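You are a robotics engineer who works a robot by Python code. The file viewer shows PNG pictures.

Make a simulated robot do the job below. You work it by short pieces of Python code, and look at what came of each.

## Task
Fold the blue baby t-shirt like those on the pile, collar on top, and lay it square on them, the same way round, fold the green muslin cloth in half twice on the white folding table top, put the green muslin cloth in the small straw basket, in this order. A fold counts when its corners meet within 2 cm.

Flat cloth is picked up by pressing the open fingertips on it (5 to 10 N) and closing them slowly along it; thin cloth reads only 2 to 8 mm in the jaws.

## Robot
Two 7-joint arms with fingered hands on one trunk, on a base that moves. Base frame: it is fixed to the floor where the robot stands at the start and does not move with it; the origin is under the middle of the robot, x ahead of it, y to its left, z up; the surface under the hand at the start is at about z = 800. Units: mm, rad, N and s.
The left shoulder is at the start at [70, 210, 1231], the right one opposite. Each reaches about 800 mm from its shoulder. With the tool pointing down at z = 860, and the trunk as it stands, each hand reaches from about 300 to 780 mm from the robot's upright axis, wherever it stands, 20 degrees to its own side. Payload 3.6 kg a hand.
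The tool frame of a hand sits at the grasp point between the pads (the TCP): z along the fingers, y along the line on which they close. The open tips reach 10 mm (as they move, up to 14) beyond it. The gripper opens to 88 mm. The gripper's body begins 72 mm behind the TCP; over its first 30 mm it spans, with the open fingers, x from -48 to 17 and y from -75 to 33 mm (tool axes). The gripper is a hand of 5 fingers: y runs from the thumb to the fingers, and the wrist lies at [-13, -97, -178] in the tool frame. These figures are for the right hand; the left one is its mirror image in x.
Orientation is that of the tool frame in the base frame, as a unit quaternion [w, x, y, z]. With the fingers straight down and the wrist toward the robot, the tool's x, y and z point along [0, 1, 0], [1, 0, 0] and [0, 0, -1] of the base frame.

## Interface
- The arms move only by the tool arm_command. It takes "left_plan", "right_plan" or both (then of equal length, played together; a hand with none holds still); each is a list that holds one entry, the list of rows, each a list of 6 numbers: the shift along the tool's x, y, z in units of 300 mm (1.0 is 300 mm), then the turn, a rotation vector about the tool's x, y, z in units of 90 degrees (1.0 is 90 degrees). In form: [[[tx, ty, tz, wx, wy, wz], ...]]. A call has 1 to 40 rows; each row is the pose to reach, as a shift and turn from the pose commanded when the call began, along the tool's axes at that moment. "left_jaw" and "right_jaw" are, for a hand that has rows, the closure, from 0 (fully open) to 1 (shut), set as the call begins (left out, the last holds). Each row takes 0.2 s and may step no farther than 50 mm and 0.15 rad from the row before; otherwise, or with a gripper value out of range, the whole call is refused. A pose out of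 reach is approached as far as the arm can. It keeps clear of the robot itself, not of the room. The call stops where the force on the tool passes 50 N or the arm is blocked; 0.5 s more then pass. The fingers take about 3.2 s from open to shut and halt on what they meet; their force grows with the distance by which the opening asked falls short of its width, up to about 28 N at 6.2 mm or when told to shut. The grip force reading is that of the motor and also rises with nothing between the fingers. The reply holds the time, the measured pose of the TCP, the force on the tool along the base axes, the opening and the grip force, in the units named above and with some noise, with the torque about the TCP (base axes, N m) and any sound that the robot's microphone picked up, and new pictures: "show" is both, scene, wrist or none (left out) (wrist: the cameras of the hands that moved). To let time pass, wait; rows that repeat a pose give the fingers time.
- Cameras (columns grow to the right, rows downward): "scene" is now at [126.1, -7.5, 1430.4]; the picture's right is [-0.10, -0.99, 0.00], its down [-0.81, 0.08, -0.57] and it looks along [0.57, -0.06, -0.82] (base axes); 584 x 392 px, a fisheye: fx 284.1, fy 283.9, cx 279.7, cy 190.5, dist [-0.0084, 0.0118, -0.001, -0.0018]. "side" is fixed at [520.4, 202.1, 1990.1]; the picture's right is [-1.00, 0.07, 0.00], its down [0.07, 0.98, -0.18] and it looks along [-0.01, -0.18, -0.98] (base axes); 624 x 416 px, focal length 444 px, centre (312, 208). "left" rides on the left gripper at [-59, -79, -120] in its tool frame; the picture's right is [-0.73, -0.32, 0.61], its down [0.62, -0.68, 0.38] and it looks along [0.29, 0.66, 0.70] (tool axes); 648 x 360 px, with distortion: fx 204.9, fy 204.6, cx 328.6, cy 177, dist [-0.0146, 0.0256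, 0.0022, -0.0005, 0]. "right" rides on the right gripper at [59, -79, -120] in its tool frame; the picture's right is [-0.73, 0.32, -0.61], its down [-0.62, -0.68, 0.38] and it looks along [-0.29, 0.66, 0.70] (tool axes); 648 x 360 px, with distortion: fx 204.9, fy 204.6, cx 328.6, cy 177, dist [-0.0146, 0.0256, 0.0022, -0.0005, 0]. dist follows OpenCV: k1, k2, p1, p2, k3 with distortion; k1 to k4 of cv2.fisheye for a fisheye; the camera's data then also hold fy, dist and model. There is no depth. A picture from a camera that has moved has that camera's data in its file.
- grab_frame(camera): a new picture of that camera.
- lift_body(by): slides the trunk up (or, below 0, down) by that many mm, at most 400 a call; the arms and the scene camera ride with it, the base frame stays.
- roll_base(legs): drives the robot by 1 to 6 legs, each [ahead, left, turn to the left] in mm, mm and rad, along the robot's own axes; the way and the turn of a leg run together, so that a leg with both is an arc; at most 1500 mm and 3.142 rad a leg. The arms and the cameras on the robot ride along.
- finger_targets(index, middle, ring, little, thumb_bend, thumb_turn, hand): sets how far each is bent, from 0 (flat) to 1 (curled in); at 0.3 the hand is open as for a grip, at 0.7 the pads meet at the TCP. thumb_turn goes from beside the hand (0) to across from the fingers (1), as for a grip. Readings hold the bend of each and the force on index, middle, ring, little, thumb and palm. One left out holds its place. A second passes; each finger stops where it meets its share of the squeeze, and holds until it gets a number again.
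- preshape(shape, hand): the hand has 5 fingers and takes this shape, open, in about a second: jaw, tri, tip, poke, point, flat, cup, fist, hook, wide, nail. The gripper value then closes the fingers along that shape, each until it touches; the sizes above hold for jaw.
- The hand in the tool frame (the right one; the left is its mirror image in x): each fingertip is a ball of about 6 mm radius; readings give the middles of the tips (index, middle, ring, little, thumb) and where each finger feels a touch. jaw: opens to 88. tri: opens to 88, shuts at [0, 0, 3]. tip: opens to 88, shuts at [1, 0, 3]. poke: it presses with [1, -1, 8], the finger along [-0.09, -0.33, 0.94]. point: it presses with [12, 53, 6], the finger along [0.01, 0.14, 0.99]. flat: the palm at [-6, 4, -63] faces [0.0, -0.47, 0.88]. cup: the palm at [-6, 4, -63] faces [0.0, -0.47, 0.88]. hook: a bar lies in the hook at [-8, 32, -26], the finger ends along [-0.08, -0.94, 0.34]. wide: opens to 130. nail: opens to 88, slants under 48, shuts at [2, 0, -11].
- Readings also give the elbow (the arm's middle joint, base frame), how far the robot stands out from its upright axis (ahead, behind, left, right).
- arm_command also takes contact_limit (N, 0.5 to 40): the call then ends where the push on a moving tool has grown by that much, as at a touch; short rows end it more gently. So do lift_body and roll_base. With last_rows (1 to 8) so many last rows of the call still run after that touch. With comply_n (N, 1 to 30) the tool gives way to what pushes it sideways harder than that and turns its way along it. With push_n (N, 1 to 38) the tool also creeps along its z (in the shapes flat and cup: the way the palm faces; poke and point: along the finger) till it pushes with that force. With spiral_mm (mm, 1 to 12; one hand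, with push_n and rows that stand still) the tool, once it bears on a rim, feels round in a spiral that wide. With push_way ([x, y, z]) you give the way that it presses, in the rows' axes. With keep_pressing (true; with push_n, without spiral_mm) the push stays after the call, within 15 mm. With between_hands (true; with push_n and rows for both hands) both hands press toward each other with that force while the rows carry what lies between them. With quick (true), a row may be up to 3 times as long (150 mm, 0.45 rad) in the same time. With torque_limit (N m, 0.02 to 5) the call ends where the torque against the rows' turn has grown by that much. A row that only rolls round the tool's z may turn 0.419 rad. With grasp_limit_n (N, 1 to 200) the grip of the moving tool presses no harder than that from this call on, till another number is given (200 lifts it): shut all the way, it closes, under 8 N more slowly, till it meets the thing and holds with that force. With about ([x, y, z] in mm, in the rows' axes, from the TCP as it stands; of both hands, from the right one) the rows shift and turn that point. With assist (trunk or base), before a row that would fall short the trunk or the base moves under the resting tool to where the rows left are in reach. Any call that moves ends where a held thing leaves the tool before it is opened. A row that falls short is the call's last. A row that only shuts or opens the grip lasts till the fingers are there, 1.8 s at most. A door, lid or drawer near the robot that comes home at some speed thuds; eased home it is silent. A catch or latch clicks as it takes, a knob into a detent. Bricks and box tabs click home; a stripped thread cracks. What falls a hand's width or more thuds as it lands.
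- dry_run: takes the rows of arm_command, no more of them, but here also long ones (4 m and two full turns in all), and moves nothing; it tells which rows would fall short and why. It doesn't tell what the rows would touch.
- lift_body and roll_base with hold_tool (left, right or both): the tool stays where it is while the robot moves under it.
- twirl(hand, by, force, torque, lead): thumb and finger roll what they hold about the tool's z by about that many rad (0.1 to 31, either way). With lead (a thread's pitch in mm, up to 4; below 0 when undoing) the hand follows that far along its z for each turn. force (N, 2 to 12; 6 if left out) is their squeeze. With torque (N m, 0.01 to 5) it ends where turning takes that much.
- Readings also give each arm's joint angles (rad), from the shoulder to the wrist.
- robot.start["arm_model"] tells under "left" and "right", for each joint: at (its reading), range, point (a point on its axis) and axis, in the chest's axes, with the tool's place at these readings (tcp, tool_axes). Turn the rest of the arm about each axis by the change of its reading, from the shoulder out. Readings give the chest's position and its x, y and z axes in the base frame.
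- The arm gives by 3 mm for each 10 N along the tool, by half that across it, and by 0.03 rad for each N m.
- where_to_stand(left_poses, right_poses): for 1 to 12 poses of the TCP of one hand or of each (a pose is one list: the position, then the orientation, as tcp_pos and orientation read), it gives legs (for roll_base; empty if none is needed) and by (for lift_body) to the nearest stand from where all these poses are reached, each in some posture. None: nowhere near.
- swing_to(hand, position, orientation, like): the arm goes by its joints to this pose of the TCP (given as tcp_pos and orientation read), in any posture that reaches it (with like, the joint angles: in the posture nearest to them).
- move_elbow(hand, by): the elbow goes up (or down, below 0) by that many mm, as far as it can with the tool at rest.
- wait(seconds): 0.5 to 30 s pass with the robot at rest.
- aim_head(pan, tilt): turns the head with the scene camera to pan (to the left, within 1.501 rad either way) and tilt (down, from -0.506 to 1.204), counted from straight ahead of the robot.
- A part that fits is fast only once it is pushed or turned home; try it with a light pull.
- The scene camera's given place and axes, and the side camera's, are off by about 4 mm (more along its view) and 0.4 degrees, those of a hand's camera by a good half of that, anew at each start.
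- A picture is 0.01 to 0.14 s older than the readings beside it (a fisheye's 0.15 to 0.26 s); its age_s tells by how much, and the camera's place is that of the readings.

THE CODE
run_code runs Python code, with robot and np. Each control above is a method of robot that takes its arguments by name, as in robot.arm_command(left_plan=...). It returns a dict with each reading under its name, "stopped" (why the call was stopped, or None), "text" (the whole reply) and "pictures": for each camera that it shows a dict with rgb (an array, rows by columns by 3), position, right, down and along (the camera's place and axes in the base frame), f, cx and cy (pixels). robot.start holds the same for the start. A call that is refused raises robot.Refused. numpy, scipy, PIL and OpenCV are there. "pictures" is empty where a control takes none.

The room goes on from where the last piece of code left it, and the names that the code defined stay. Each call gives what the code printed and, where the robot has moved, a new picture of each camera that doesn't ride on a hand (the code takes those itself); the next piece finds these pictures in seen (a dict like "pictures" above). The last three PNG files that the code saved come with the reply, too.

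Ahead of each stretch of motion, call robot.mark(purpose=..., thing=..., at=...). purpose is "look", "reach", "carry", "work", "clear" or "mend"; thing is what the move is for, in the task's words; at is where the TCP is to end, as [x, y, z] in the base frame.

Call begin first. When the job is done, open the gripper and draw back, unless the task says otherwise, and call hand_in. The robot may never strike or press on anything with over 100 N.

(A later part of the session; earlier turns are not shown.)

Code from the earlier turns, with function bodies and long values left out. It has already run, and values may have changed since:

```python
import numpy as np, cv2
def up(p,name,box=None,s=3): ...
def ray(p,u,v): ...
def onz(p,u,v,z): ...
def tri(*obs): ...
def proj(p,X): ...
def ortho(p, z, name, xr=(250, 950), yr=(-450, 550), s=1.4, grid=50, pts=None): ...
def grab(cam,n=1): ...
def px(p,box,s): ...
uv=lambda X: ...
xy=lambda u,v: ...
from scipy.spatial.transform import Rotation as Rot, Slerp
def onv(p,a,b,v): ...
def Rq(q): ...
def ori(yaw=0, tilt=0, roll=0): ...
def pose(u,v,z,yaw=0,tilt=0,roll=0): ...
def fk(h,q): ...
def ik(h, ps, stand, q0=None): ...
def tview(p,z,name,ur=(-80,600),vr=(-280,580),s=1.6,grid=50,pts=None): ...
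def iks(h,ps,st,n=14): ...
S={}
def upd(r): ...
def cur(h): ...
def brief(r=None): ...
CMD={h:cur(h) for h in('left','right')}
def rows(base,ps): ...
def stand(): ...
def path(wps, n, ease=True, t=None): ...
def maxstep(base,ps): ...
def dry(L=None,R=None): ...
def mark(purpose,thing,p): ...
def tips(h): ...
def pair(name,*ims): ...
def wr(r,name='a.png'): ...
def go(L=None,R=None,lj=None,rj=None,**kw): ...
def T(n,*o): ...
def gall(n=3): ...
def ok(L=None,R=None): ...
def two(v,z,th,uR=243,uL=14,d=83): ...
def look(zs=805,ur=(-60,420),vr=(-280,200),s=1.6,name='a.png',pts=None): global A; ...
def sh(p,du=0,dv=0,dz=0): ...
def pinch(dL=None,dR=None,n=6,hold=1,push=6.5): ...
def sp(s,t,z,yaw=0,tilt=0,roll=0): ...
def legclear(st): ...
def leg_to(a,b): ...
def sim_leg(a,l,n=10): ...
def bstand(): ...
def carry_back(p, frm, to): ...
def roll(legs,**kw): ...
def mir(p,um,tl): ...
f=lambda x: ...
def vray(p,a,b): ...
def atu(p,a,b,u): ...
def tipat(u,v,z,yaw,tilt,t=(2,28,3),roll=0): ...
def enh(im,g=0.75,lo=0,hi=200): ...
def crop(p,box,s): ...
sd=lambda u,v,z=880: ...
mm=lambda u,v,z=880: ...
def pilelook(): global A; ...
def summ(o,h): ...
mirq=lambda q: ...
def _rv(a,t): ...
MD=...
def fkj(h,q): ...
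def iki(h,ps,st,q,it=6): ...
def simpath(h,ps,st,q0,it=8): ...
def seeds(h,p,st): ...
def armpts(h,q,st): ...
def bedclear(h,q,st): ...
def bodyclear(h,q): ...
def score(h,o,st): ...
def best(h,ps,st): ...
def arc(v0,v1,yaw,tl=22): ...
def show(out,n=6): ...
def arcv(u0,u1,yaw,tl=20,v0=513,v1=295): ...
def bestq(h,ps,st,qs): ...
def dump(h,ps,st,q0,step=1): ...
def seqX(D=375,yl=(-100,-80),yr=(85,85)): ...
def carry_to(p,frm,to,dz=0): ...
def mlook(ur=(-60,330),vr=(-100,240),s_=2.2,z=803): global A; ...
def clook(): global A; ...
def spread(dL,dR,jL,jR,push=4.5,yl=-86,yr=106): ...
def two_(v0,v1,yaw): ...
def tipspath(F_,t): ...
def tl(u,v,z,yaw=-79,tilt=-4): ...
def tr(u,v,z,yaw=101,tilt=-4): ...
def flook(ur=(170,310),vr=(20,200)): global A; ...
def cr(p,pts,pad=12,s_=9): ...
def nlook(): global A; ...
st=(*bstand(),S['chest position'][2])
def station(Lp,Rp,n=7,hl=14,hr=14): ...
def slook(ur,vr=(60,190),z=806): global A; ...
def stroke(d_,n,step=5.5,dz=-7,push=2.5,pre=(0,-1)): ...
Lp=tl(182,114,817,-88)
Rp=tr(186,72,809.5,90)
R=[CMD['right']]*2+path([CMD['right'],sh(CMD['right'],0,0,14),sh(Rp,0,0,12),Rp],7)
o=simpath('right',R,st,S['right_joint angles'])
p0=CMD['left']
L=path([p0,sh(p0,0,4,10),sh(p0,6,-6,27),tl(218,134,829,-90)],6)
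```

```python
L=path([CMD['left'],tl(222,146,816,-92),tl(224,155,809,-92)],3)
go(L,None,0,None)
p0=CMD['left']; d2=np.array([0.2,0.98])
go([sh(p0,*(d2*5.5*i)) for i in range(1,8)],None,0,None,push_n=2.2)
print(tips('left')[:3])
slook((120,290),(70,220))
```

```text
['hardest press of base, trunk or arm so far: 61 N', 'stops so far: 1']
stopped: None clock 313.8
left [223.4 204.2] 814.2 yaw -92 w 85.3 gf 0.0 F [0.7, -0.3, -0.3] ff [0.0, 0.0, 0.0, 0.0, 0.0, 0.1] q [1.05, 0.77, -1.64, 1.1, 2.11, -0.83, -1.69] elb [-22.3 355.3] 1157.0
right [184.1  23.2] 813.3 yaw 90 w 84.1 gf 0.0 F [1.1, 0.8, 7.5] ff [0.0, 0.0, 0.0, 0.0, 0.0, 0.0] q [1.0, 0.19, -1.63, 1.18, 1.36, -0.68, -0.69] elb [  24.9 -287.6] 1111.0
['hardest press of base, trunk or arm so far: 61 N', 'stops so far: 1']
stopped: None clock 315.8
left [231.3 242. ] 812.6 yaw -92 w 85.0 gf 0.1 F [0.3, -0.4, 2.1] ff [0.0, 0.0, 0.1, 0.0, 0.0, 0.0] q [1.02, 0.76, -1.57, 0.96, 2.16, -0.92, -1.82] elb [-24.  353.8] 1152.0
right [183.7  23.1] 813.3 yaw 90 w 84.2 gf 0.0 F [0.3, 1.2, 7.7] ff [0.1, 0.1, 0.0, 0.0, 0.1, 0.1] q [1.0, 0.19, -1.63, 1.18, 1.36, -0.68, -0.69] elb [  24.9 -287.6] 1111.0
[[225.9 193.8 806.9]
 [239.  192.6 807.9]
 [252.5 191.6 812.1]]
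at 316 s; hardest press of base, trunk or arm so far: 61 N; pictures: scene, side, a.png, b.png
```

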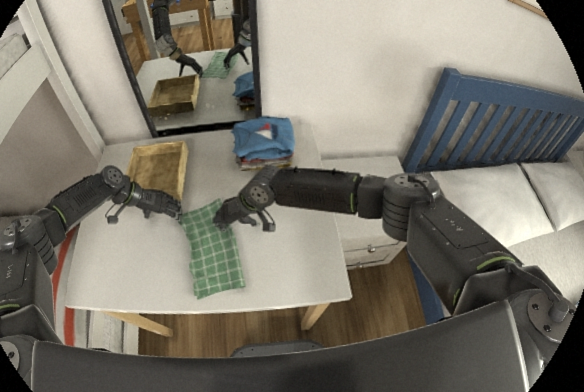

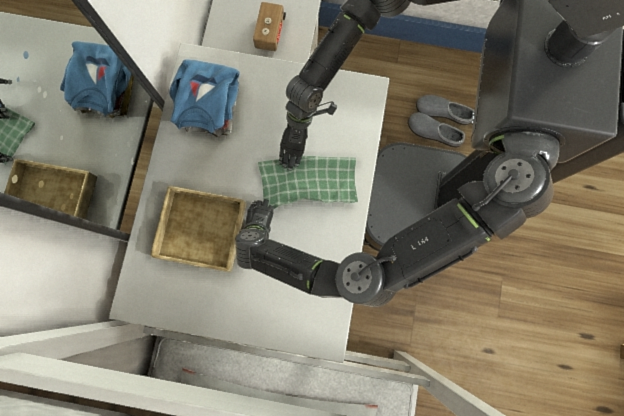

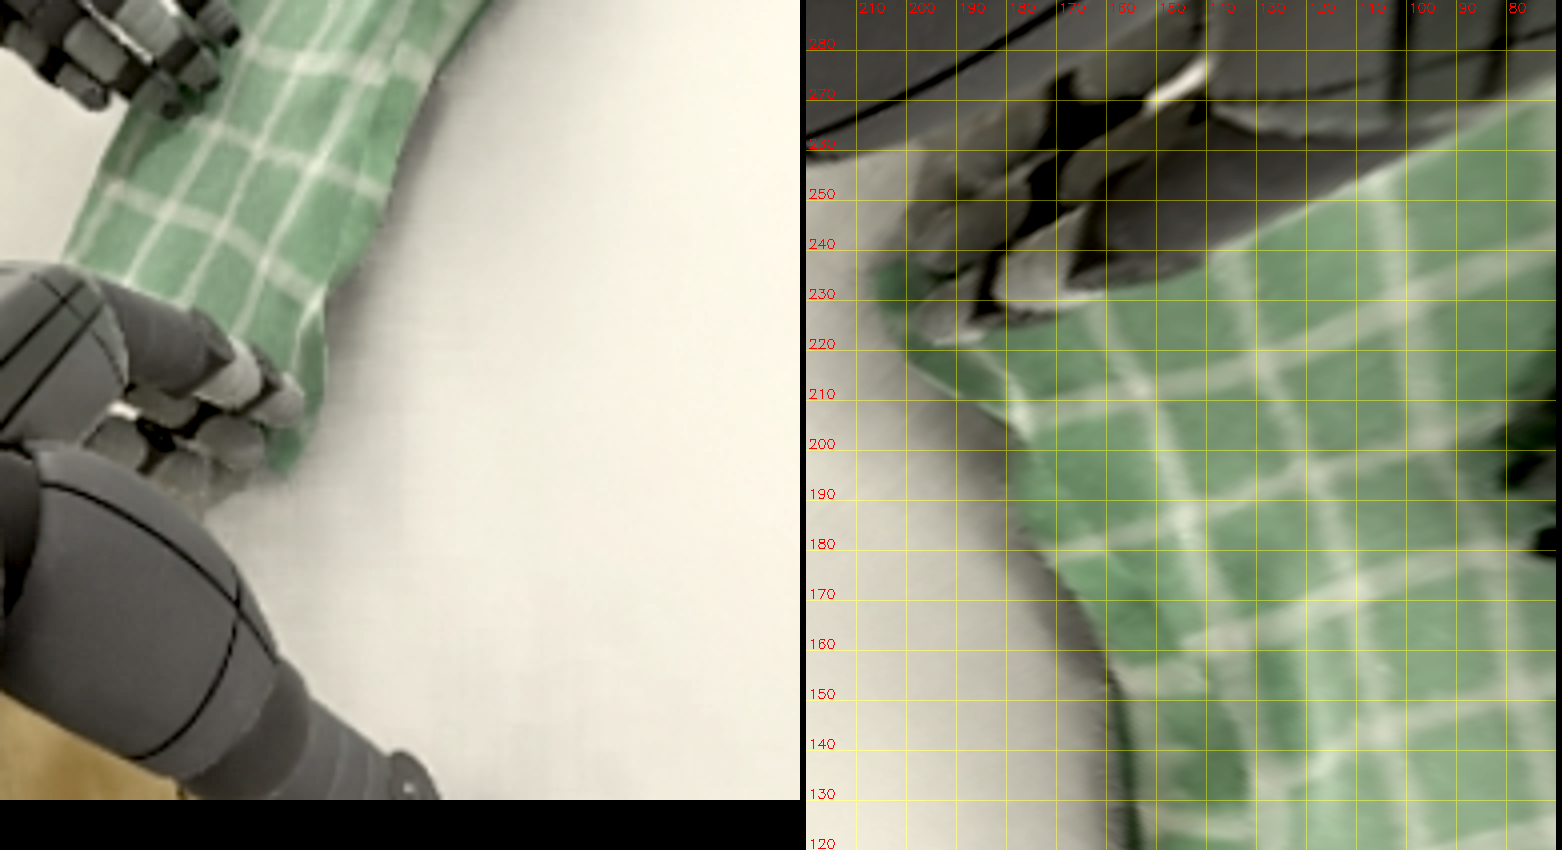

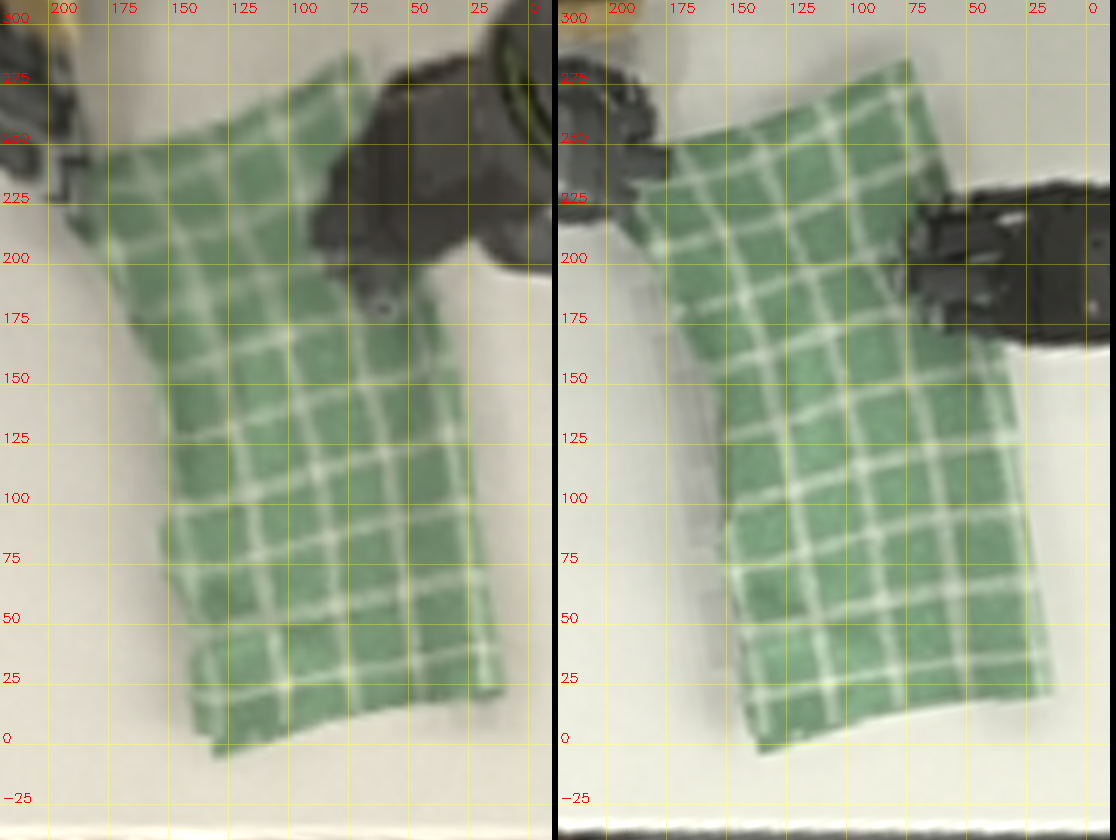

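```python
for h,rl,cx in(('left',-20,-59),('right',20,59)):
    p,R=pose(0,0,810,0,45,rl); c=p+R.apply([cx,-79,-120]); w=p+R.apply([-13*np.sign(cx),-97,-178]); print(h,uv(c),c[2],uv(w),w[2])
def f2(v,rl,T0,T1,u0=-49,u1=195):
    W_=[pose(u0-35,v,806,0,T0,rl),pose(u0,v,809,0,T0,rl),pose(u0+20,v,855,0,T0-0.15*(T0-T1),rl),pose(u0+75,v,900,0,T0-0.4*(T0-T1),rl),pose(u1-95,v,905,0,T0-0.65*(T0-T1),rl),pose(u1-30,v,860,0,T0-0.9*(T0-T1),rl),pose(u1,v,820,0,T1,rl),pose(u1+35,v,850,0,T1,rl)]
    return W_
import itertools,time
t0=time.time(); res=[]
qL=S['left_joint angles']; qR=S['right_joint angles']
for bu,cz,vc,T0,T1 in itertools.product((-305,-360,-420),(1279,1200),(-20,30,75),(35,45),(-20,)):
    s2=(bu,-43,0,cz); out=[]
    for h,q0,sg in(('left',qL,1),('right',qR,-1)):
        W_=f2(vc+sg*45,-sg*20,T0,T1)
        c0=carry_to(cur(h),st[:3],s2[:3],cz-st[3])
        pre=path([c0,sh(W_[0],30,0,90),W_[0]],10,ease=False)
        o=simpath(h,pre+path(W_,14,ease=False),s2,q0,5); Q=np.array([x[0] for x in o])
        sc=score(h,o,s2); out+= [round(sc[0],2),round(sc[1]),round(sc[2]),round(Q[:,1].min(),2)]
    res.append(((bu,cz,vc,T0,T1),out)); print(res[-1])
print(time.time()-t0)
```

```text
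left [-149.9  -14.4] 848.1429682091343 [-183.7   73.1] 856.5410786516653
right [-149.9   14.4] 848.1429682091342 [-183.7  -73.1] 856.5410786516653
((-305, 1279, -20, 35, -20), [np.float64(-11.22), 75, 45, np.float64(0.46), np.float64(0.07), 635, 44, np.float64(0.09)])
((-305, 1279, -20, 45, -20), [np.float64(-10.53), 72, 52, np.float64(0.29), np.float64(-0.66), 638, -40, np.float64(-0.32)])
((-305, 1279, 30, 35, -20), [np.float64(-5.76), 61, 53, np.float64(0.51), np.float64(0.05), 612, 41, np.float64(-0.27)])
((-305, 1279, 30, 45, -20), [np.float64(-7.12), 52, 59, np.float64(0.57), np.float64(0.07), 611, 26, np.float64(-0.13)])
((-305, 1279, 75, 35, -20), [np.float64(-4.64), 41, 77, np.float64(0.56), np.float64(0.06), 567, 45, np.float64(-0.19)])
((-305, 1279, 75, 45, -20), [np.float64(-5.5), 50, -10, np.float64(-0.08), np.float64(0.1), 566, 20, np.float64(-0.3)])
((-305, 1200, -20, 35, -20), [np.float64(-3.51), 60, 10, np.float64(0.54), np.float64(-5.69), 650, 3, np.float64(-0.3)])
((-305, 1200, -20, 45, -20), [np.float64(-6.33), 61, -26, np.float64(-0.33), np.float64(-5.13), 642, -4, np.float64(-0.35)])
((-305, 1200, 30, 35, -20), [np.float64(-7.03), 48, 42, np.float64(0.67), np.float64(-6.58), 612, -15, np.float64(-0.3)])
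((-305, 1200, 30, 45, -20), [np.float64(-4.15), 50, -9, np.float64(-0.26), np.float64(-4.74), 611, -7, np.float64(-0.06)])
((-305, 1200, 75, 35, -20), [np.float64(-12.12), 35, -12, np.float64(-0.27), np.float64(-3.22), 567, -15, np.float64(-0.35)])
((-305, 1200, 75, 45, -20), [np.float64(-7.23), 31, 68, np.float64(0.71), np.float64(-3.28), 566, -7, np.float64(-0.12)])
((-360, 1279, -20, 35, -20), [np.float64(-6.09), 88, 78, np.float64(0.28), np.float64(0.13), 635, 43, np.float64(0.04)])
((-360, 1279, -20, 45, -20), [np.float64(-10.66), 77, 84, np.float64(0.29), np.float64(-0.23), 638, -28, np.float64(-0.3)])
((-360, 1279, 30, 35, -20), [np.float64(-6.61), 67, 87, np.float64(0.39), np.float64(0.1), 612, 62, np.float64(-0.13)])
((-360, 1279, 30, 45, -20), [np.float64(-4.91), 60, 90, np.float64(0.34), np.float64(-0.04), 611, 25, np.float64(-0.14)])
((-360, 1279, 75, 35, -20), [np.float64(-5.09), 48, 106, np.float64(0.49), np.float64(0.12), 567, 48, np.float64(-0.26)])
((-360, 1279, 75, 45, -20), [np.float64(-6.12), 55, 5, np.float64(-0.06), np.float64(0.1), 566, 9, np.float64(-0.31)])
((-360, 1200, -20, 35, -20), [np.float64(-1.85), 69, 15, np.float64(0.35), np.float64(-4.55), 650, 1, np.float64(-0.05)])
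((-360, 1200, -20, 45, -20), [np.float64(-0.33), 67, -38, np.float64(-0.29), np.float64(-0.82), 653, 22, np.float64(-0.02)])
((-360, 1200, 30, 35, -20), [np.float64(-1.84), 57, 37, np.float64(0.42), np.float64(-2.87), 612, 1, np.float64(-0.1)])
((-360, 1200, 30, 45, -20), [np.float64(-6.97), 49, 42, np.float64(0.46), np.float64(-2.79), 611, 25, np.float64(-0.16)])
((-360, 1200, 75, 35, -20), [np.float64(-2.21), 43, 52, np.float64(0.2), np.float64(-2.42), 567, 1, np.float64(-0.11)])
((-360, 1200, 75, 45, -20), [np.float64(-7.97), 37, 72, np.float64(0.65), np.float64(-2.83), 566, 25, np.float64(-0.2)])
((-420, 1279, -20, 35, -20), [np.float64(-9.1), 91, 99, np.float64(0.02), np.float64(-0.95), 635, 64, np.float64(-0.13)])
((-420, 1279, -20, 45, -20), [np.float64(-12.3), 87, 116, np.float64(0.01), np.float64(-0.95), 638, 8, np.float64(-0.17)])
((-420, 1279, 30, 35, -20), [np.float64(-6.42), 78, 107, np.float64(0.12), np.float64(-2.4), 612, 57, np.float64(-0.24)])
((-420, 1279, 30, 45, -20), [np.float64(-5.41), 72, 128, np.float64(0.12), np.float64(-1.85), 611, 25, np.float64(-0.22)])
((-420, 1279, 75, 35, -20), [np.float64(-4.91), 58, 126, np.float64(0.19), np.float64(-3.89), 567, 50, np.float64(-0.33)])
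((-420, 1279, 75, 45, -20), [np.float64(-5.09), 66, 32, np.float64(-0.04), np.float64(-2.94), 566, 32, np.float64(-0.32)])
((-420, 1200, -20, 35, -20), [np.float64(0.09), 80, 40, np.float64(0.13), np.float64(0.07), 650, 40, np.float64(0.04)])
((-420, 1200, -20, 45, -20), [np.float64(-2.53), 75, 15, np.float64(-0.02), np.float64(0.11), 653, 49, np.float64(0.06)])
((-420, 1200, 30, 35, -20), [np.float64(0.08), 60, 47, np.float64(0.25), np.float64(-2.3), 612, 40, np.float64(-0.25)])
((-420, 1200, 30, 45, -20), [np.float64(-6.34), 63, 64, np.float64(0.32), np.float64(-1.84), 611, 42, np.float64(-0.22)])
((-420, 1200, 75, 35, -20), [np.float64(0.09), 45, 72, np.float64(0.35), np.float64(-1.59), 567, 31, np.float64(-0.35)])
((-420, 1200, 75, 45, -20), [np.float64(-4.79), 45, 88, np.float64(0.39), np.float64(-1.11), 566, 30, np.float64(-0.35)])
1.5676641464233398
at 316 s; hardest press of base, trunk or arm so far: 61 N; pictures: none, as the robot has not moved
```

```python
def sc2(h,o,s2):
    Q=np.array([x[0] for x in o]); rg=MD[h]['rg']; m=np.minimum(Q-rg[:,0],rg[:,1]-Q); m[:,3]=np.minimum(Q[:,3]-0.45,rg[3,1]-Q[:,3]); e=max(x[1] for x in o)
    m[:,1]=np.minimum(m[:,1],Q[:,1]+0.25)
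    bc=min(bedclear(h,q,s2) for q in Q); sb=min(bodyclear(h,q) for q in Q)
    return min(m.min(),0.4,bc/150,sb/150)-(e>1)*e/10
res=[]; t0=time.time()
for bu,bv,cz,vc,T0,rl in itertools.product((-380,-430,-480),(-43,0),(1279,1220,1160),(0,40,80),(35,42),(14,20)):
    s2=(bu,bv,0,cz); T1=-18; best=None; q1={}; a=[]
    for h,q0,sg in(('left',qL,1),('right',qR,-1)):
        W_=f2(vc+sg*48,-sg*rl,T0,T1); c0=carry_to(cur(h),st[:3],s2[:3],cz-st[3]); c0=sh(c0,-70,-40,40)
        pre=path([sh(c0,70,40,-40),c0,sh(W_[0],-5,0,70),W_[0]],12,ease=False)
        o=simpath(h,pre+path(W_[:4],6,ease=False),s2,q0,5); a.append(sc2(h,o,s2)); q1[h]=(o[-1][0],W_)
    if min(a)<0.05: continue
    for du,dz in itertools.product((0,60,100),(0,)):
        s3=(bu+du,bv,0,cz+dz); b=[]
        for h in('left','right'):
            q0,W_=q1[h]; W2=[sh(W_[3],du,0,0)]+(W_[4:] if du<60 else W_[5:])
            o=simpath(h,path(W2,8,ease=False),s3,q0,5); b.append(sc2(h,o,s3))
        res.append((min(a+b),(bu,bv,cz,vc,T0,rl,du),np.round(a+b,2)))
res.sort(key=lambda x:-x[0])
for x in res[:14]: print(x[1],x[2])
print('single'); 
for x in [x for x in res if x[1][-1]==0][:8]: print(x[1],x[2])
print(time.time()-t0)
```

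```text
(-480, -43, 1220, 0, 35, 20, 60) [0.25 0.27 0.17 0.16]
(-480, 0, 1220, 0, 35, 20, 60) [0.16 0.28 0.14 0.2 ]
(-480, 0, 1220, 40, 35, 20, 60) [0.12 0.27 0.17 0.16]
(-480, 0, 1279, 0, 35, 14, 100) [0.13 0.39 0.12 0.18]
(-480, -43, 1279, 0, 35, 14, 100) [0.26 0.36 0.12 0.15]
(-480, 0, 1279, 40, 35, 14, 100) [0.17 0.36 0.12 0.15]
(-430, 0, 1220, 0, 42, 20, 0) [0.14 0.22 0.12 0.14]
(-430, 0, 1279, 40, 35, 14, 60) [0.14 0.31 0.11 0.13]
(-430, -43, 1279, 0, 35, 14, 60) [0.2  0.31 0.11 0.13]
(-480, 0, 1220, 40, 35, 20, 100) [0.12 0.27 0.11 0.1 ]
(-430, 0, 1279, 80, 35, 14, 60) [0.11 0.3  0.11 0.1 ]
(-480, -43, 1220, 0, 35, 20, 100) [0.25 0.27 0.12 0.09]
(-430, 0, 1220, 0, 35, 20, 0) [0.15 0.18 0.09 0.14]
(-430, -43, 1279, 40, 35, 14, 60) [0.1  0.3  0.11 0.09]
single
(-430, 0, 1220, 0, 42, 20, 0) [0.14 0.22 0.12 0.14]
(-430, 0, 1220, 0, 35, 20, 0) [0.15 0.18 0.09 0.14]
(-380, 0, 1220, 40, 35, 20, 0) [0.09 0.16 0.08 0.07]
(-380, 0, 1279, 80, 35, 14, 0) [0.08 0.26 0.1  0.07]
(-380, 0, 1220, 40, 42, 20, 0) [0.1  0.19 0.09 0.07]
(-380, -43, 1220, 0, 42, 20, 0) [0.14 0.19 0.09 0.07]
(-380, -43, 1279, 40, 35, 14, 0) [0.17 0.26 0.1  0.06]
(-380, 0, 1220, 0, 35, 20, 0) [0.08 0.12 0.06 0.07]
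11.75923204421997
at 316 s; hardest press of base, trunk or arm so far: 61 N; pictures: none, as the robot has not moved
```

```python
def show2(bu,bv,cz,vc,T0,rl,du,T1=-18):
    s2=(bu,bv,0,cz); s3=(bu+du,bv,0,cz)
    for h,q0,sg in(('left',qL,1),('right',qR,-1)):
        W_=f2(vc+sg*48,-sg*rl,T0,T1); c0=carry_to(cur(h),st[:3],s2[:3],cz-st[3]); c0=sh(c0,-70,-40,40)
        pre=path([sh(c0,70,40,-40),c0,sh(W_[0],-5,0,70),W_[0]],12,ease=False)
        ps=pre+path(W_[:4],6,ease=False); o=simpath(h,ps,s2,q0,5)
        W2=[sh(W_[3],du,0,0)]+(W_[4:] if du<60 else W_[5:]); p2=path(W2,8,ease=False); o2=simpath(h,p2,s3,o[-1][0],5)
        print(h)
        for i,(p,x) in enumerate(zip(ps+p2,o+o2)):
            if i in(3,7,11,13,17,19,21,23,24,25): print(i,np.round([*uv(p[0]),p[0][2]]),np.round(x[0],2),round(x[1]),np.round(x[2]),round(bodyclear(h,x[0])))
show2(-430,0,1220,0,42,20,0); show2(-480,-43,1220,0,35,20,60)
```

```text
left
3 [-18. 188. 827.] [ 1.09  1.17 -1.81  1.93  1.72 -0.23 -0.92] 0 [-237.  482. 1147.] 234
7 [-77.  81. 867.] [-0.35  0.73 -0.55  2.3  -0.13 -0.41  0.56] 0 [-420.  402.  986.] 79
11 [-84.  48. 806.] [-0.67 -0.03 -0.27  1.96 -0.56  0.1   0.62] 0 [-530.  192.  962.] 22
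13 [-40.  48. 822.] [-0.51  0.07 -0.35  2.   -0.51 -0.16  0.69] 0 [-488.  221.  939.] 56
17 [ 26.  48. 900.] [-0.03  0.22 -0.47  2.19 -0.04 -1.06  0.66] 0 [-347.  266.  918.] 80
19 [ 86.  48. 905.] [ 0.26  0.16 -0.42  1.95  0.18 -1.3   0.62] 0 [-259.  248.  933.] 84
21 [142.  48. 883.] [ 0.65  0.34 -0.73  1.56  0.54 -1.23  0.85] 0 [-166.  294.  998.] 130
23 [184.  48. 828.] [ 0.8   0.18 -0.74  1.04  0.68 -1.13  0.65] 0 [-128.  246. 1024.] 127
24 [205.  48. 823.] [ 0.9   0.1  -0.73  0.79  0.74 -1.08  0.54] 0 [-109.  222. 1047.] 133
25 [230.  48. 850.] [ 1.02  0.04 -0.71  0.6   0.77 -1.08  0.47] 0 [ -89.  203. 1079.] 146
right
3 [-46.  -1. 827.] [ 0.78  0.72 -1.51  2.03  0.51 -0.64  0.26] 0 [-184. -390. 1045.] 145
7 [-82. -37. 867.] [-0.08  0.76 -0.92  2.29 -0.51 -0.6   0.98] 0 [-364. -406.  982.] 67
11 [-84. -48. 806.] [-0.55  0.26 -0.51  1.96 -1.79 -0.3   2.04] 0 [-498. -275.  951.] 83
13 [-40. -48. 822.] [-0.41  0.28 -0.53  2.   -1.06 -0.34  1.41] 0 [-458. -282.  936.] 98
17 [ 26. -48. 900.] [ 0.14  0.47 -0.7   2.19 -0.07 -1.07  1.01] 0 [-302. -333.  944.] 96
19 [ 86. -48. 905.] [ 0.41  0.4  -0.67  1.95  0.27 -1.23  0.91] 0 [-227. -313.  964.] 124
21 [142. -48. 883.] [ 0.61  0.3  -0.66  1.56  0.5  -1.26  0.8 ] 0 [-172. -282.  989.] 121
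23 [184. -48. 828.] [ 0.78  0.15 -0.67  1.04  0.63 -1.16  0.61] 0 [-132. -239. 1019.] 121
24 [205. -48. 823.] [ 0.88  0.08 -0.66  0.79  0.68 -1.1   0.52] 0 [-111. -216. 1043.] 129
25 [230. -48. 850.] [ 1.01  0.02 -0.64  0.6   0.71 -1.09  0.45] 0 [ -91. -200. 1076.] 144
left
3 [-51. 156. 826.] [ 1.09  1.15 -1.77  1.86  1.82 -0.3  -0.99] 0 [-282.  436. 1145.] 247
7 [-84.  73. 867.] [-0.07  0.93 -0.68  2.23 -0.02 -0.45  0.78] 0 [-404.  402. 1021.] 122
11 [-84.  48. 806.] [-0.45  0.28 -0.36  1.99 -0.6  -0.23  1.  ] 0 [-518.  241.  940.] 97
13 [-41.  48. 819.] [-0.26  0.38 -0.46  1.98 -0.45 -0.41  1.01] 0 [-461.  269.  933.] 115
17 [ 26.  48. 900.] [ 0.25  0.53 -0.6   2.05  0.21 -1.04  0.9 ] 0 [-320.  307.  962.] 142
19 [119.  48. 891.] [ 0.44  0.47 -0.62  1.84  0.44 -1.17  0.83] 0 [-211.  292.  977.] 140
21 [152.  48. 870.] [ 0.61  0.38 -0.64  1.54  0.61 -1.24  0.73] 0 [-168.  266.  995.] 135
23 [187.  48. 825.] [ 0.74  0.26 -0.66  1.11  0.7  -1.17  0.57] 0 [-131.  228. 1015.] 130
24 [207.  48. 824.] [ 0.83  0.2  -0.66  0.92  0.74 -1.14  0.5 ] 0 [-113.  210. 1032.] 134
25 [230.  48. 850.] [ 0.93  0.16 -0.65  0.79  0.76 -1.16  0.45] 0 [ -93.  198. 1057.] 145
right
3 [-75. -29. 827.] [ 0.84  0.64 -1.52  1.94  0.6  -0.66  0.23] 0 [-215. -414. 1047.] 161
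7 [-88. -43. 867.] [ 0.2   0.64 -1.04  2.18 -0.26 -0.76  0.91] 0 [-347. -416.  967.] 84
11 [-84. -48. 806.] [-0.22  0.32 -0.77  1.91 -1.05 -0.57  1.5 ] 0 [-457. -331.  925.] 110
13 [-41. -48. 819.] [-0.06  0.33 -0.79  1.89 -0.77 -0.64  1.35] 0 [-410. -334.  923.] 110
17 [ 26. -48. 900.] [ 0.36  0.33 -0.78  1.96  0.02 -1.14  1.01] 0 [-288. -334.  951.] 109
19 [119. -48. 891.] [ 0.51  0.27 -0.74  1.76  0.27 -1.23  0.94] 0 [-186. -318.  969.] 108
21 [152. -48. 870.] [ 0.65  0.19 -0.72  1.45  0.46 -1.26  0.84] 0 [-150. -293.  992.] 110
23 [187. -48. 825.] [ 0.79  0.07 -0.71  1.    0.58 -1.15  0.68] 0 [-119. -256. 1020.] 114
24 [207. -48. 824.] [ 0.88  0.01 -0.69  0.78  0.62 -1.1   0.6 ] 0 [-102. -237. 1043.] 123
25 [230. -48. 850.] [ 1.   -0.04 -0.67  0.62  0.66 -1.09  0.54] 0 [ -84. -222. 1074.] 137
at 316 s; hardest press of base, trunk or arm so far: 61 N; pictures: none, as the robot has not moved
```

```python
st=(*bstand(),S['chest position'][2]); qL=S['left_joint angles']; qR=S['right_joint angles']
def rigid(p,c0,c1,th):
    Rz=Rot.from_euler('z',np.radians(th)); a=np.array([*xy(*c0),0]); b=np.array([*xy(*c1),0]); return (Rz.apply(p[0]-a)+b,Rz*p[1])
for yl_,yr_ in((-55,70),(-40,60),(-65,85)):
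    Lp=tl(100,126,811,yl_); Rp=tr(113,60,811,yr_)
    L=path([CMD['left'],sh(CMD['left'],0,1,22),sh(Lp,30,8,25),Lp],10); R=[CMD['right']]*2+path([CMD['right'],sh(CMD['right'],0,0,18),sh(Rp,10,0,16),Rp],8)
    L2=[rigid(Lp,(10,75),np.array([10,75])+f*np.array([-72,-75]),-11.3*f) for f in np.linspace(0,1,9)]
    R2=[rigid(Rp,(10,75),np.array([10,75])+f*np.array([-72,-75]),-11.3*f) for f in np.linspace(0,1,9)]
    for h,ps,q in(('left',L+L2,qL),('right',R+R2,qR)):
        o=simpath(h,ps,st,q); print(yl_,yr_,h,summ(o,h),np.round(o[-1][0],2),np.round(score(h,o,st),2),uv(ps[-1][0]))
```

```text
-55 70 left err 0 marg 0.41(j4) elb v 358..430 z 1138..1208 u -112..-26 [ 0.82  0.96 -1.78  2.1   0.34 -0.65  0.43] [  0.35  72.24 135.69] [14.3 76.5]
-55 70 right err 0 marg 0.45(j4) elb v -423..-279 z 1074..1121 u -84..22 [ 0.66  0.67 -1.62  2.06  0.22 -0.95  0.58] [  0.35 604.6  110.14] [  8.5 -75.7]
-40 60 left err 0 marg 0.35(j4) elb v 360..427 z 1120..1210 u -119..-27 [ 0.72  0.92 -1.74  2.16  0.1  -0.85  0.8 ] [  0.35  75.27 110.04] [ 3.7 69.3]
-40 60 right err 0 marg 0.33(j6) elb v -412..-279 z 1063..1121 u -88..22 [ 0.62  0.63 -1.63  2.08  0.1  -1.09  0.79] [  0.33 593.61  98.8 ] [  1.8 -70.3]
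-65 85 left err 0 marg 0.46(j6) elb v 356..428 z 1149..1208 u -99..-26 [ 0.9   0.96 -1.82  2.05  0.58 -0.54  0.11] [  0.35  74.52 155.23] [22.3 79.6]
-65 85 right err 0 marg 0.51(j4) elb v -432..-279 z 1091..1121 u -73..22 [ 0.74  0.71 -1.63  2.01  0.48 -0.78  0.22] [  0.35 604.86 131.45] [ 20.  -81.4]
at 316 s; hardest press of base, trunk or arm so far: 61 N; pictures: none, as the robot has not moved
```

```python
Lp=tl(100,124,822,-55); Rp=tr(113,58,822,70)
L=path([CMD['left'],sh(CMD['left'],0,2,26),sh(Lp,40,16,20),Lp],11); R=[CMD['right']]*2+path([CMD['right'],sh(CMD['right'],0,0,20),sh(Rp,20,0,10),Rp],9)
if ok(L,R):
    mark('reach','green muslin cloth',L[-1]); go(L,R,0,0)
    print(tips('left'),tips('right'))
    A=gall(6)
    pair('a.png',enh(crop(A['left'],(200,40,520,360),2),0.8,20,200),enh(crop(A['right'],(130,40,450,360),2),0.85,20,210))
    pair('b.png',enh(tview(A['scene'],805,None,(-50,310),(-10,220),2.4,grid=25),0.9,0,230),enh(tview(A['side'],805,None,(-50,310),(-10,220),2.4,grid=25),0.9,0,230))
    pair('c.png',enh(tview(A['left'],800,None,(-60,80),(-10,170),4,grid=10),0.9,20,250),enh(tview(A['right'],800,None,(-60,80),(-10,170),4,grid=10),0.9,20,250))
```

```text
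['hardest press of base, trunk or arm so far: 61 N', 'stops so far: 1']
stopped: None clock 318.6
left [ 70.2 163.8] 827.2 yaw -56 w 85.2 gf 0.1 F [0.0, 0.3, 0.0] ff [0.0, 0.0, 0.1, 0.0, 0.1, 0.1] q [0.86, 1.15, -1.71, 2.03, 0.5, -0.51, 0.38] elb [-117.8  431.3] 1176.0
right [93.6 12.3] 827.1 yaw 71 w 86.4 gf 0.1 F [0.6, 0.2, 0.9] ff [0.1, 0.0, 0.0, 0.0, 0.1, 0.0] q [0.87, 0.36, -1.63, 1.71, 0.59, -0.86, 0.29] elb [  -6.3 -339.8] 1086.0
[[ 94.7 121.9 821.2]
 [106.9 129.5 822.1]
 [117.3 136.  826.7]
 [125.4 142.7 844.5]
 [ 41.9 204.5 829.5]] [[105.3  56.7 819.6]
 [119.5  55.9 821.6]
 [132.9  52.7 825.3]
 [142.3  46.6 842.7]
 [ 76.2 -34.9 830.4]]
at 319 s; hardest press of base, trunk or arm so far: 61 N; pictures: scene, side, a.png, b.png, c.png
```

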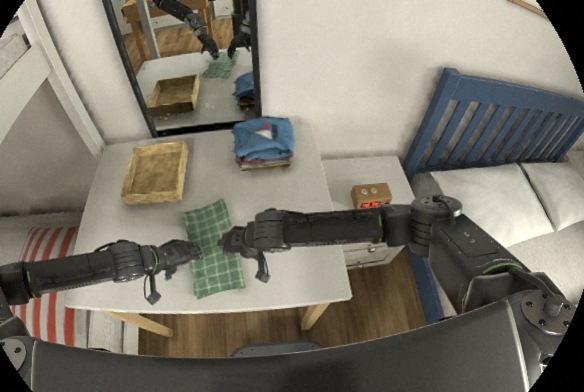

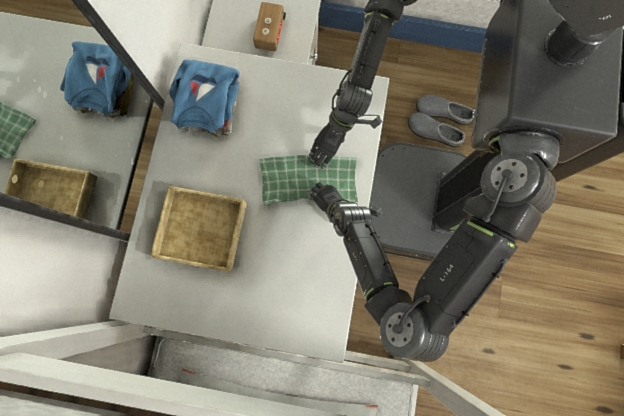

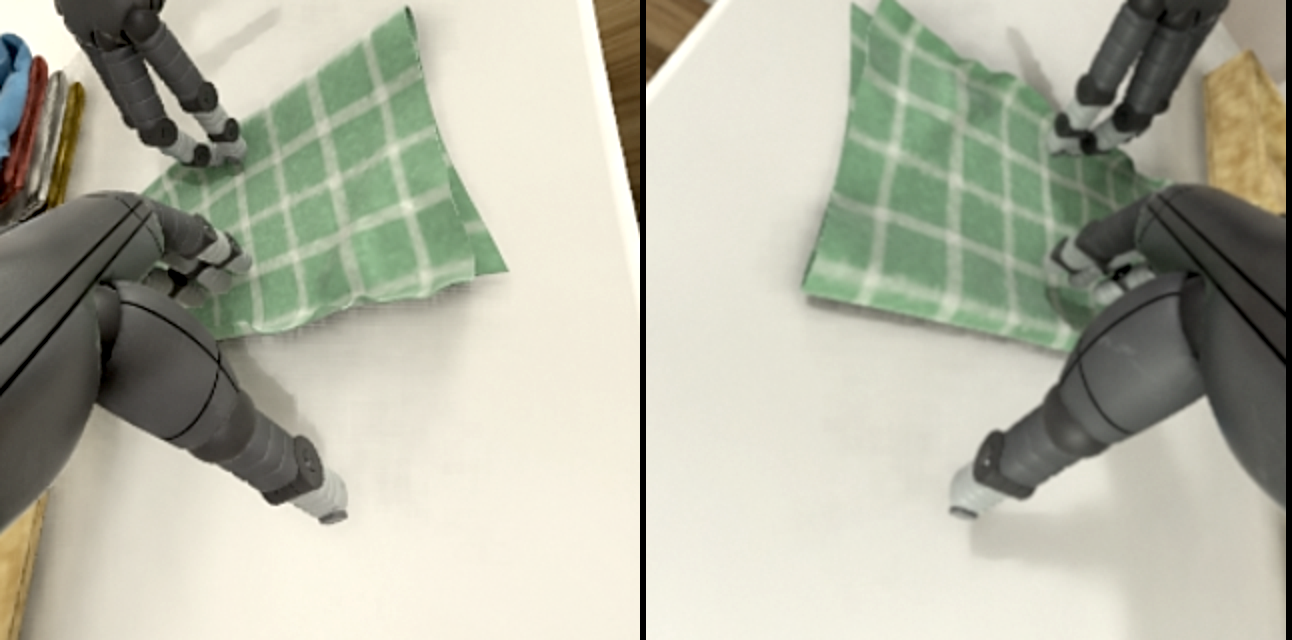

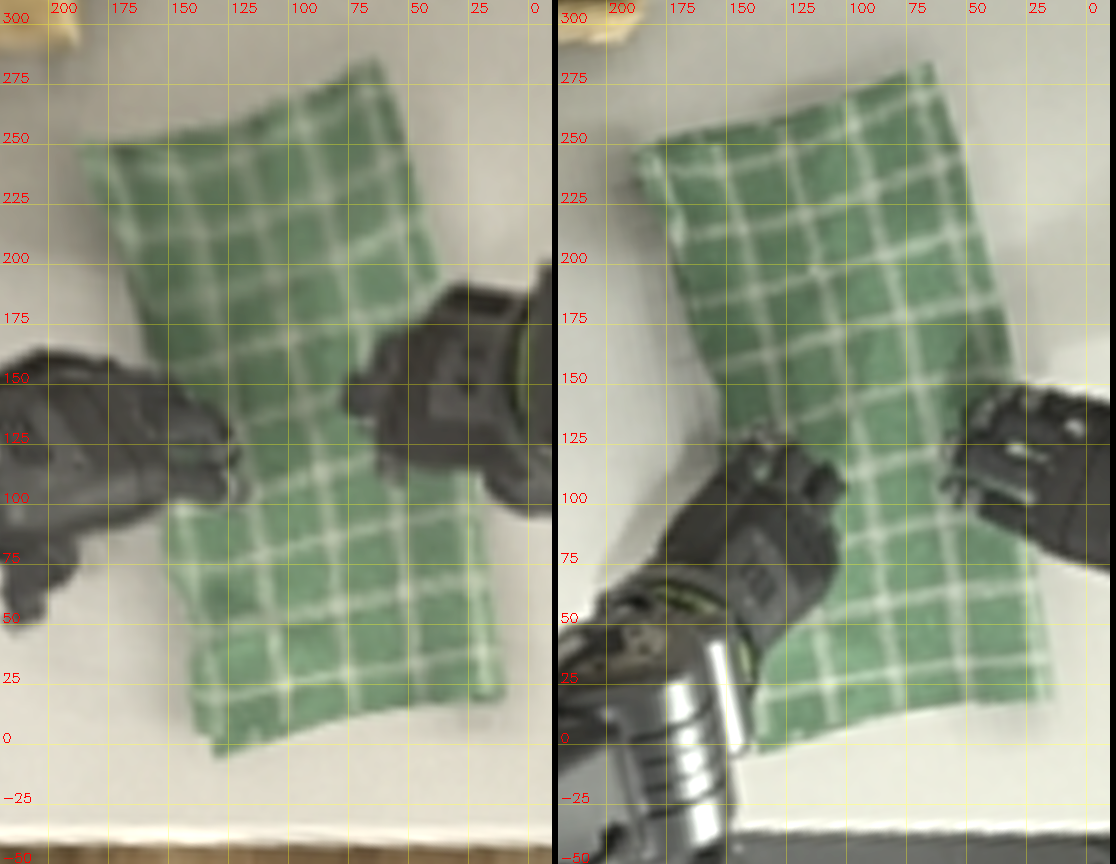

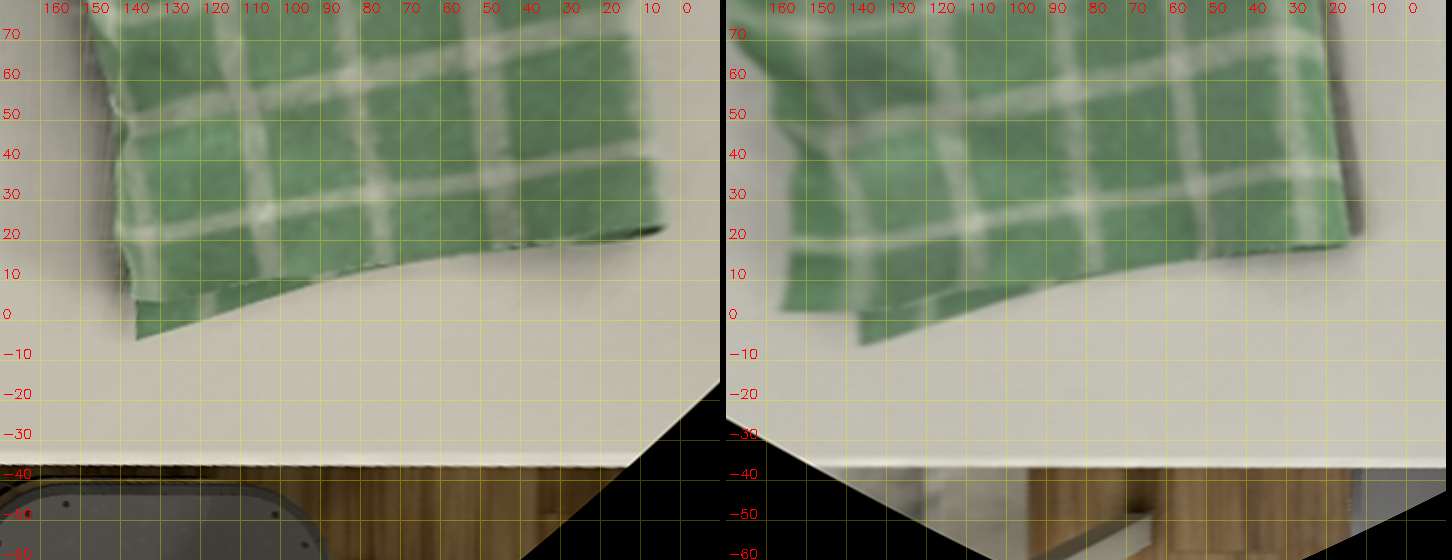

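```python
Lp=tl(99,121,808.5,-55); Rp=tr(113,56,808.5,70)
go(path([CMD['left'],Lp],3),path([CMD['right'],Rp],3),0,0)
c0=np.array([10,76.]); c1=np.array([-62,0.])
fs=np.r_[0,0,[0.5*x+0.25*(1-np.cos(np.pi*x)) for x in np.arange(1,12)/11]]
L2=[rigid(CMD['left'],c0,c0+f*(c1-c0),-10.3*f) for f in fs]; R2=[rigid(CMD['right'],c0,c0+f*(c1-c0),-10.3*f) for f in fs]
if ok(L2,R2):
    mark('work','green muslin cloth',L2[-1]); go(L2,R2,0,0,push_n=4)
    print(tips('left'),tips('right'))
    A=gall(6)
    pair('a.png',enh(crop(A['left'],(200,40,520,360),2),0.8,20,200),enh(crop(A['right'],(130,40,450,360),2),0.85,20,210))
    pair('b.png',enh(tview(A['scene'],803,None,(-100,260),(-110,120),2.4,grid=25),0.9,0,230),enh(tview(A['side'],803,None,(-100,260),(-110,120),2.4,grid=25),0.9,0,230))
    pair('c.png',enh(tview(A['left'],800,None,(-100,40),(-90,90),4,grid=10),0.9,20,250),enh(tview(A['right'],800,None,(-100,40),(-90,90),4,grid=10),0.9,20,250))
```

```text
['hardest press of base, trunk or arm so far: 61 N', 'stops so far: 1']
stopped: None clock 319.8
left [ 69.2 160.6] 813.8 yaw -56 w 85.2 gf 0.0 F [0.5, 0.3, 0.1] ff [0.0, 0.0, 0.1, 0.0, 0.0, 0.0] q [0.82, 1.12, -1.7, 1.99, 0.46, -0.5, 0.4] elb [-115.6  426.7] 1167.0
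right [93.7 10.2] 813.6 yaw 71 w 86.4 gf 0.0 F [0.2, 0.3, 1.3] ff [0.1, 0.1, 0.0, 0.0, 0.0, 0.0] q [0.85, 0.36, -1.64, 1.67, 0.58, -0.83, 0.28] elb [ -10.7 -338.8] 1081.0
['hardest press of base, trunk or arm so far: 61 N', 'stops so far: 1']
stopped: None clock 323.1
left [12.1 72.2] 812.7 yaw -66 w 84.8 gf 0.0 F [2.0, 0.6, 9.9] ff [0.2, 0.0, 0.0, 0.0, 0.1, 0.0] q [0.7, 0.97, -1.68, 2.12, 0.28, -0.67, 0.43] elb [-104.5  399.6] 1125.0
right [  8.6 -79.9] 812.8 yaw 60 w 88.0 gf 0.0 F [0.4, 1.1, 3.9] ff [0.1, 0.0, 0.0, 0.0, 0.0, 0.1] q [0.61, 0.68, -1.59, 2.07, 0.19, -0.96, 0.55] elb [ -87.2 -428.2] 1068.0
[[ 25.8  33.6 806.2]
 [ 41.8  30.7 808.4]
 [ 53.6  36.5 813.2]
 [ 62.6  42.1 831. ]
 [ -9.6 119.4 814.5]] [[  29.8  -34.6  806.9]
 [  43.9  -40.6  807.7]
 [  54.4  -47.2  811.7]
 [  62.4  -55.   829.2]
 [ -17.  -123.3  815.6]]
at 324 s; hardest press of base, trunk or arm so far: 61 N; pictures: scene, side, a.png, b.png, c.png
```

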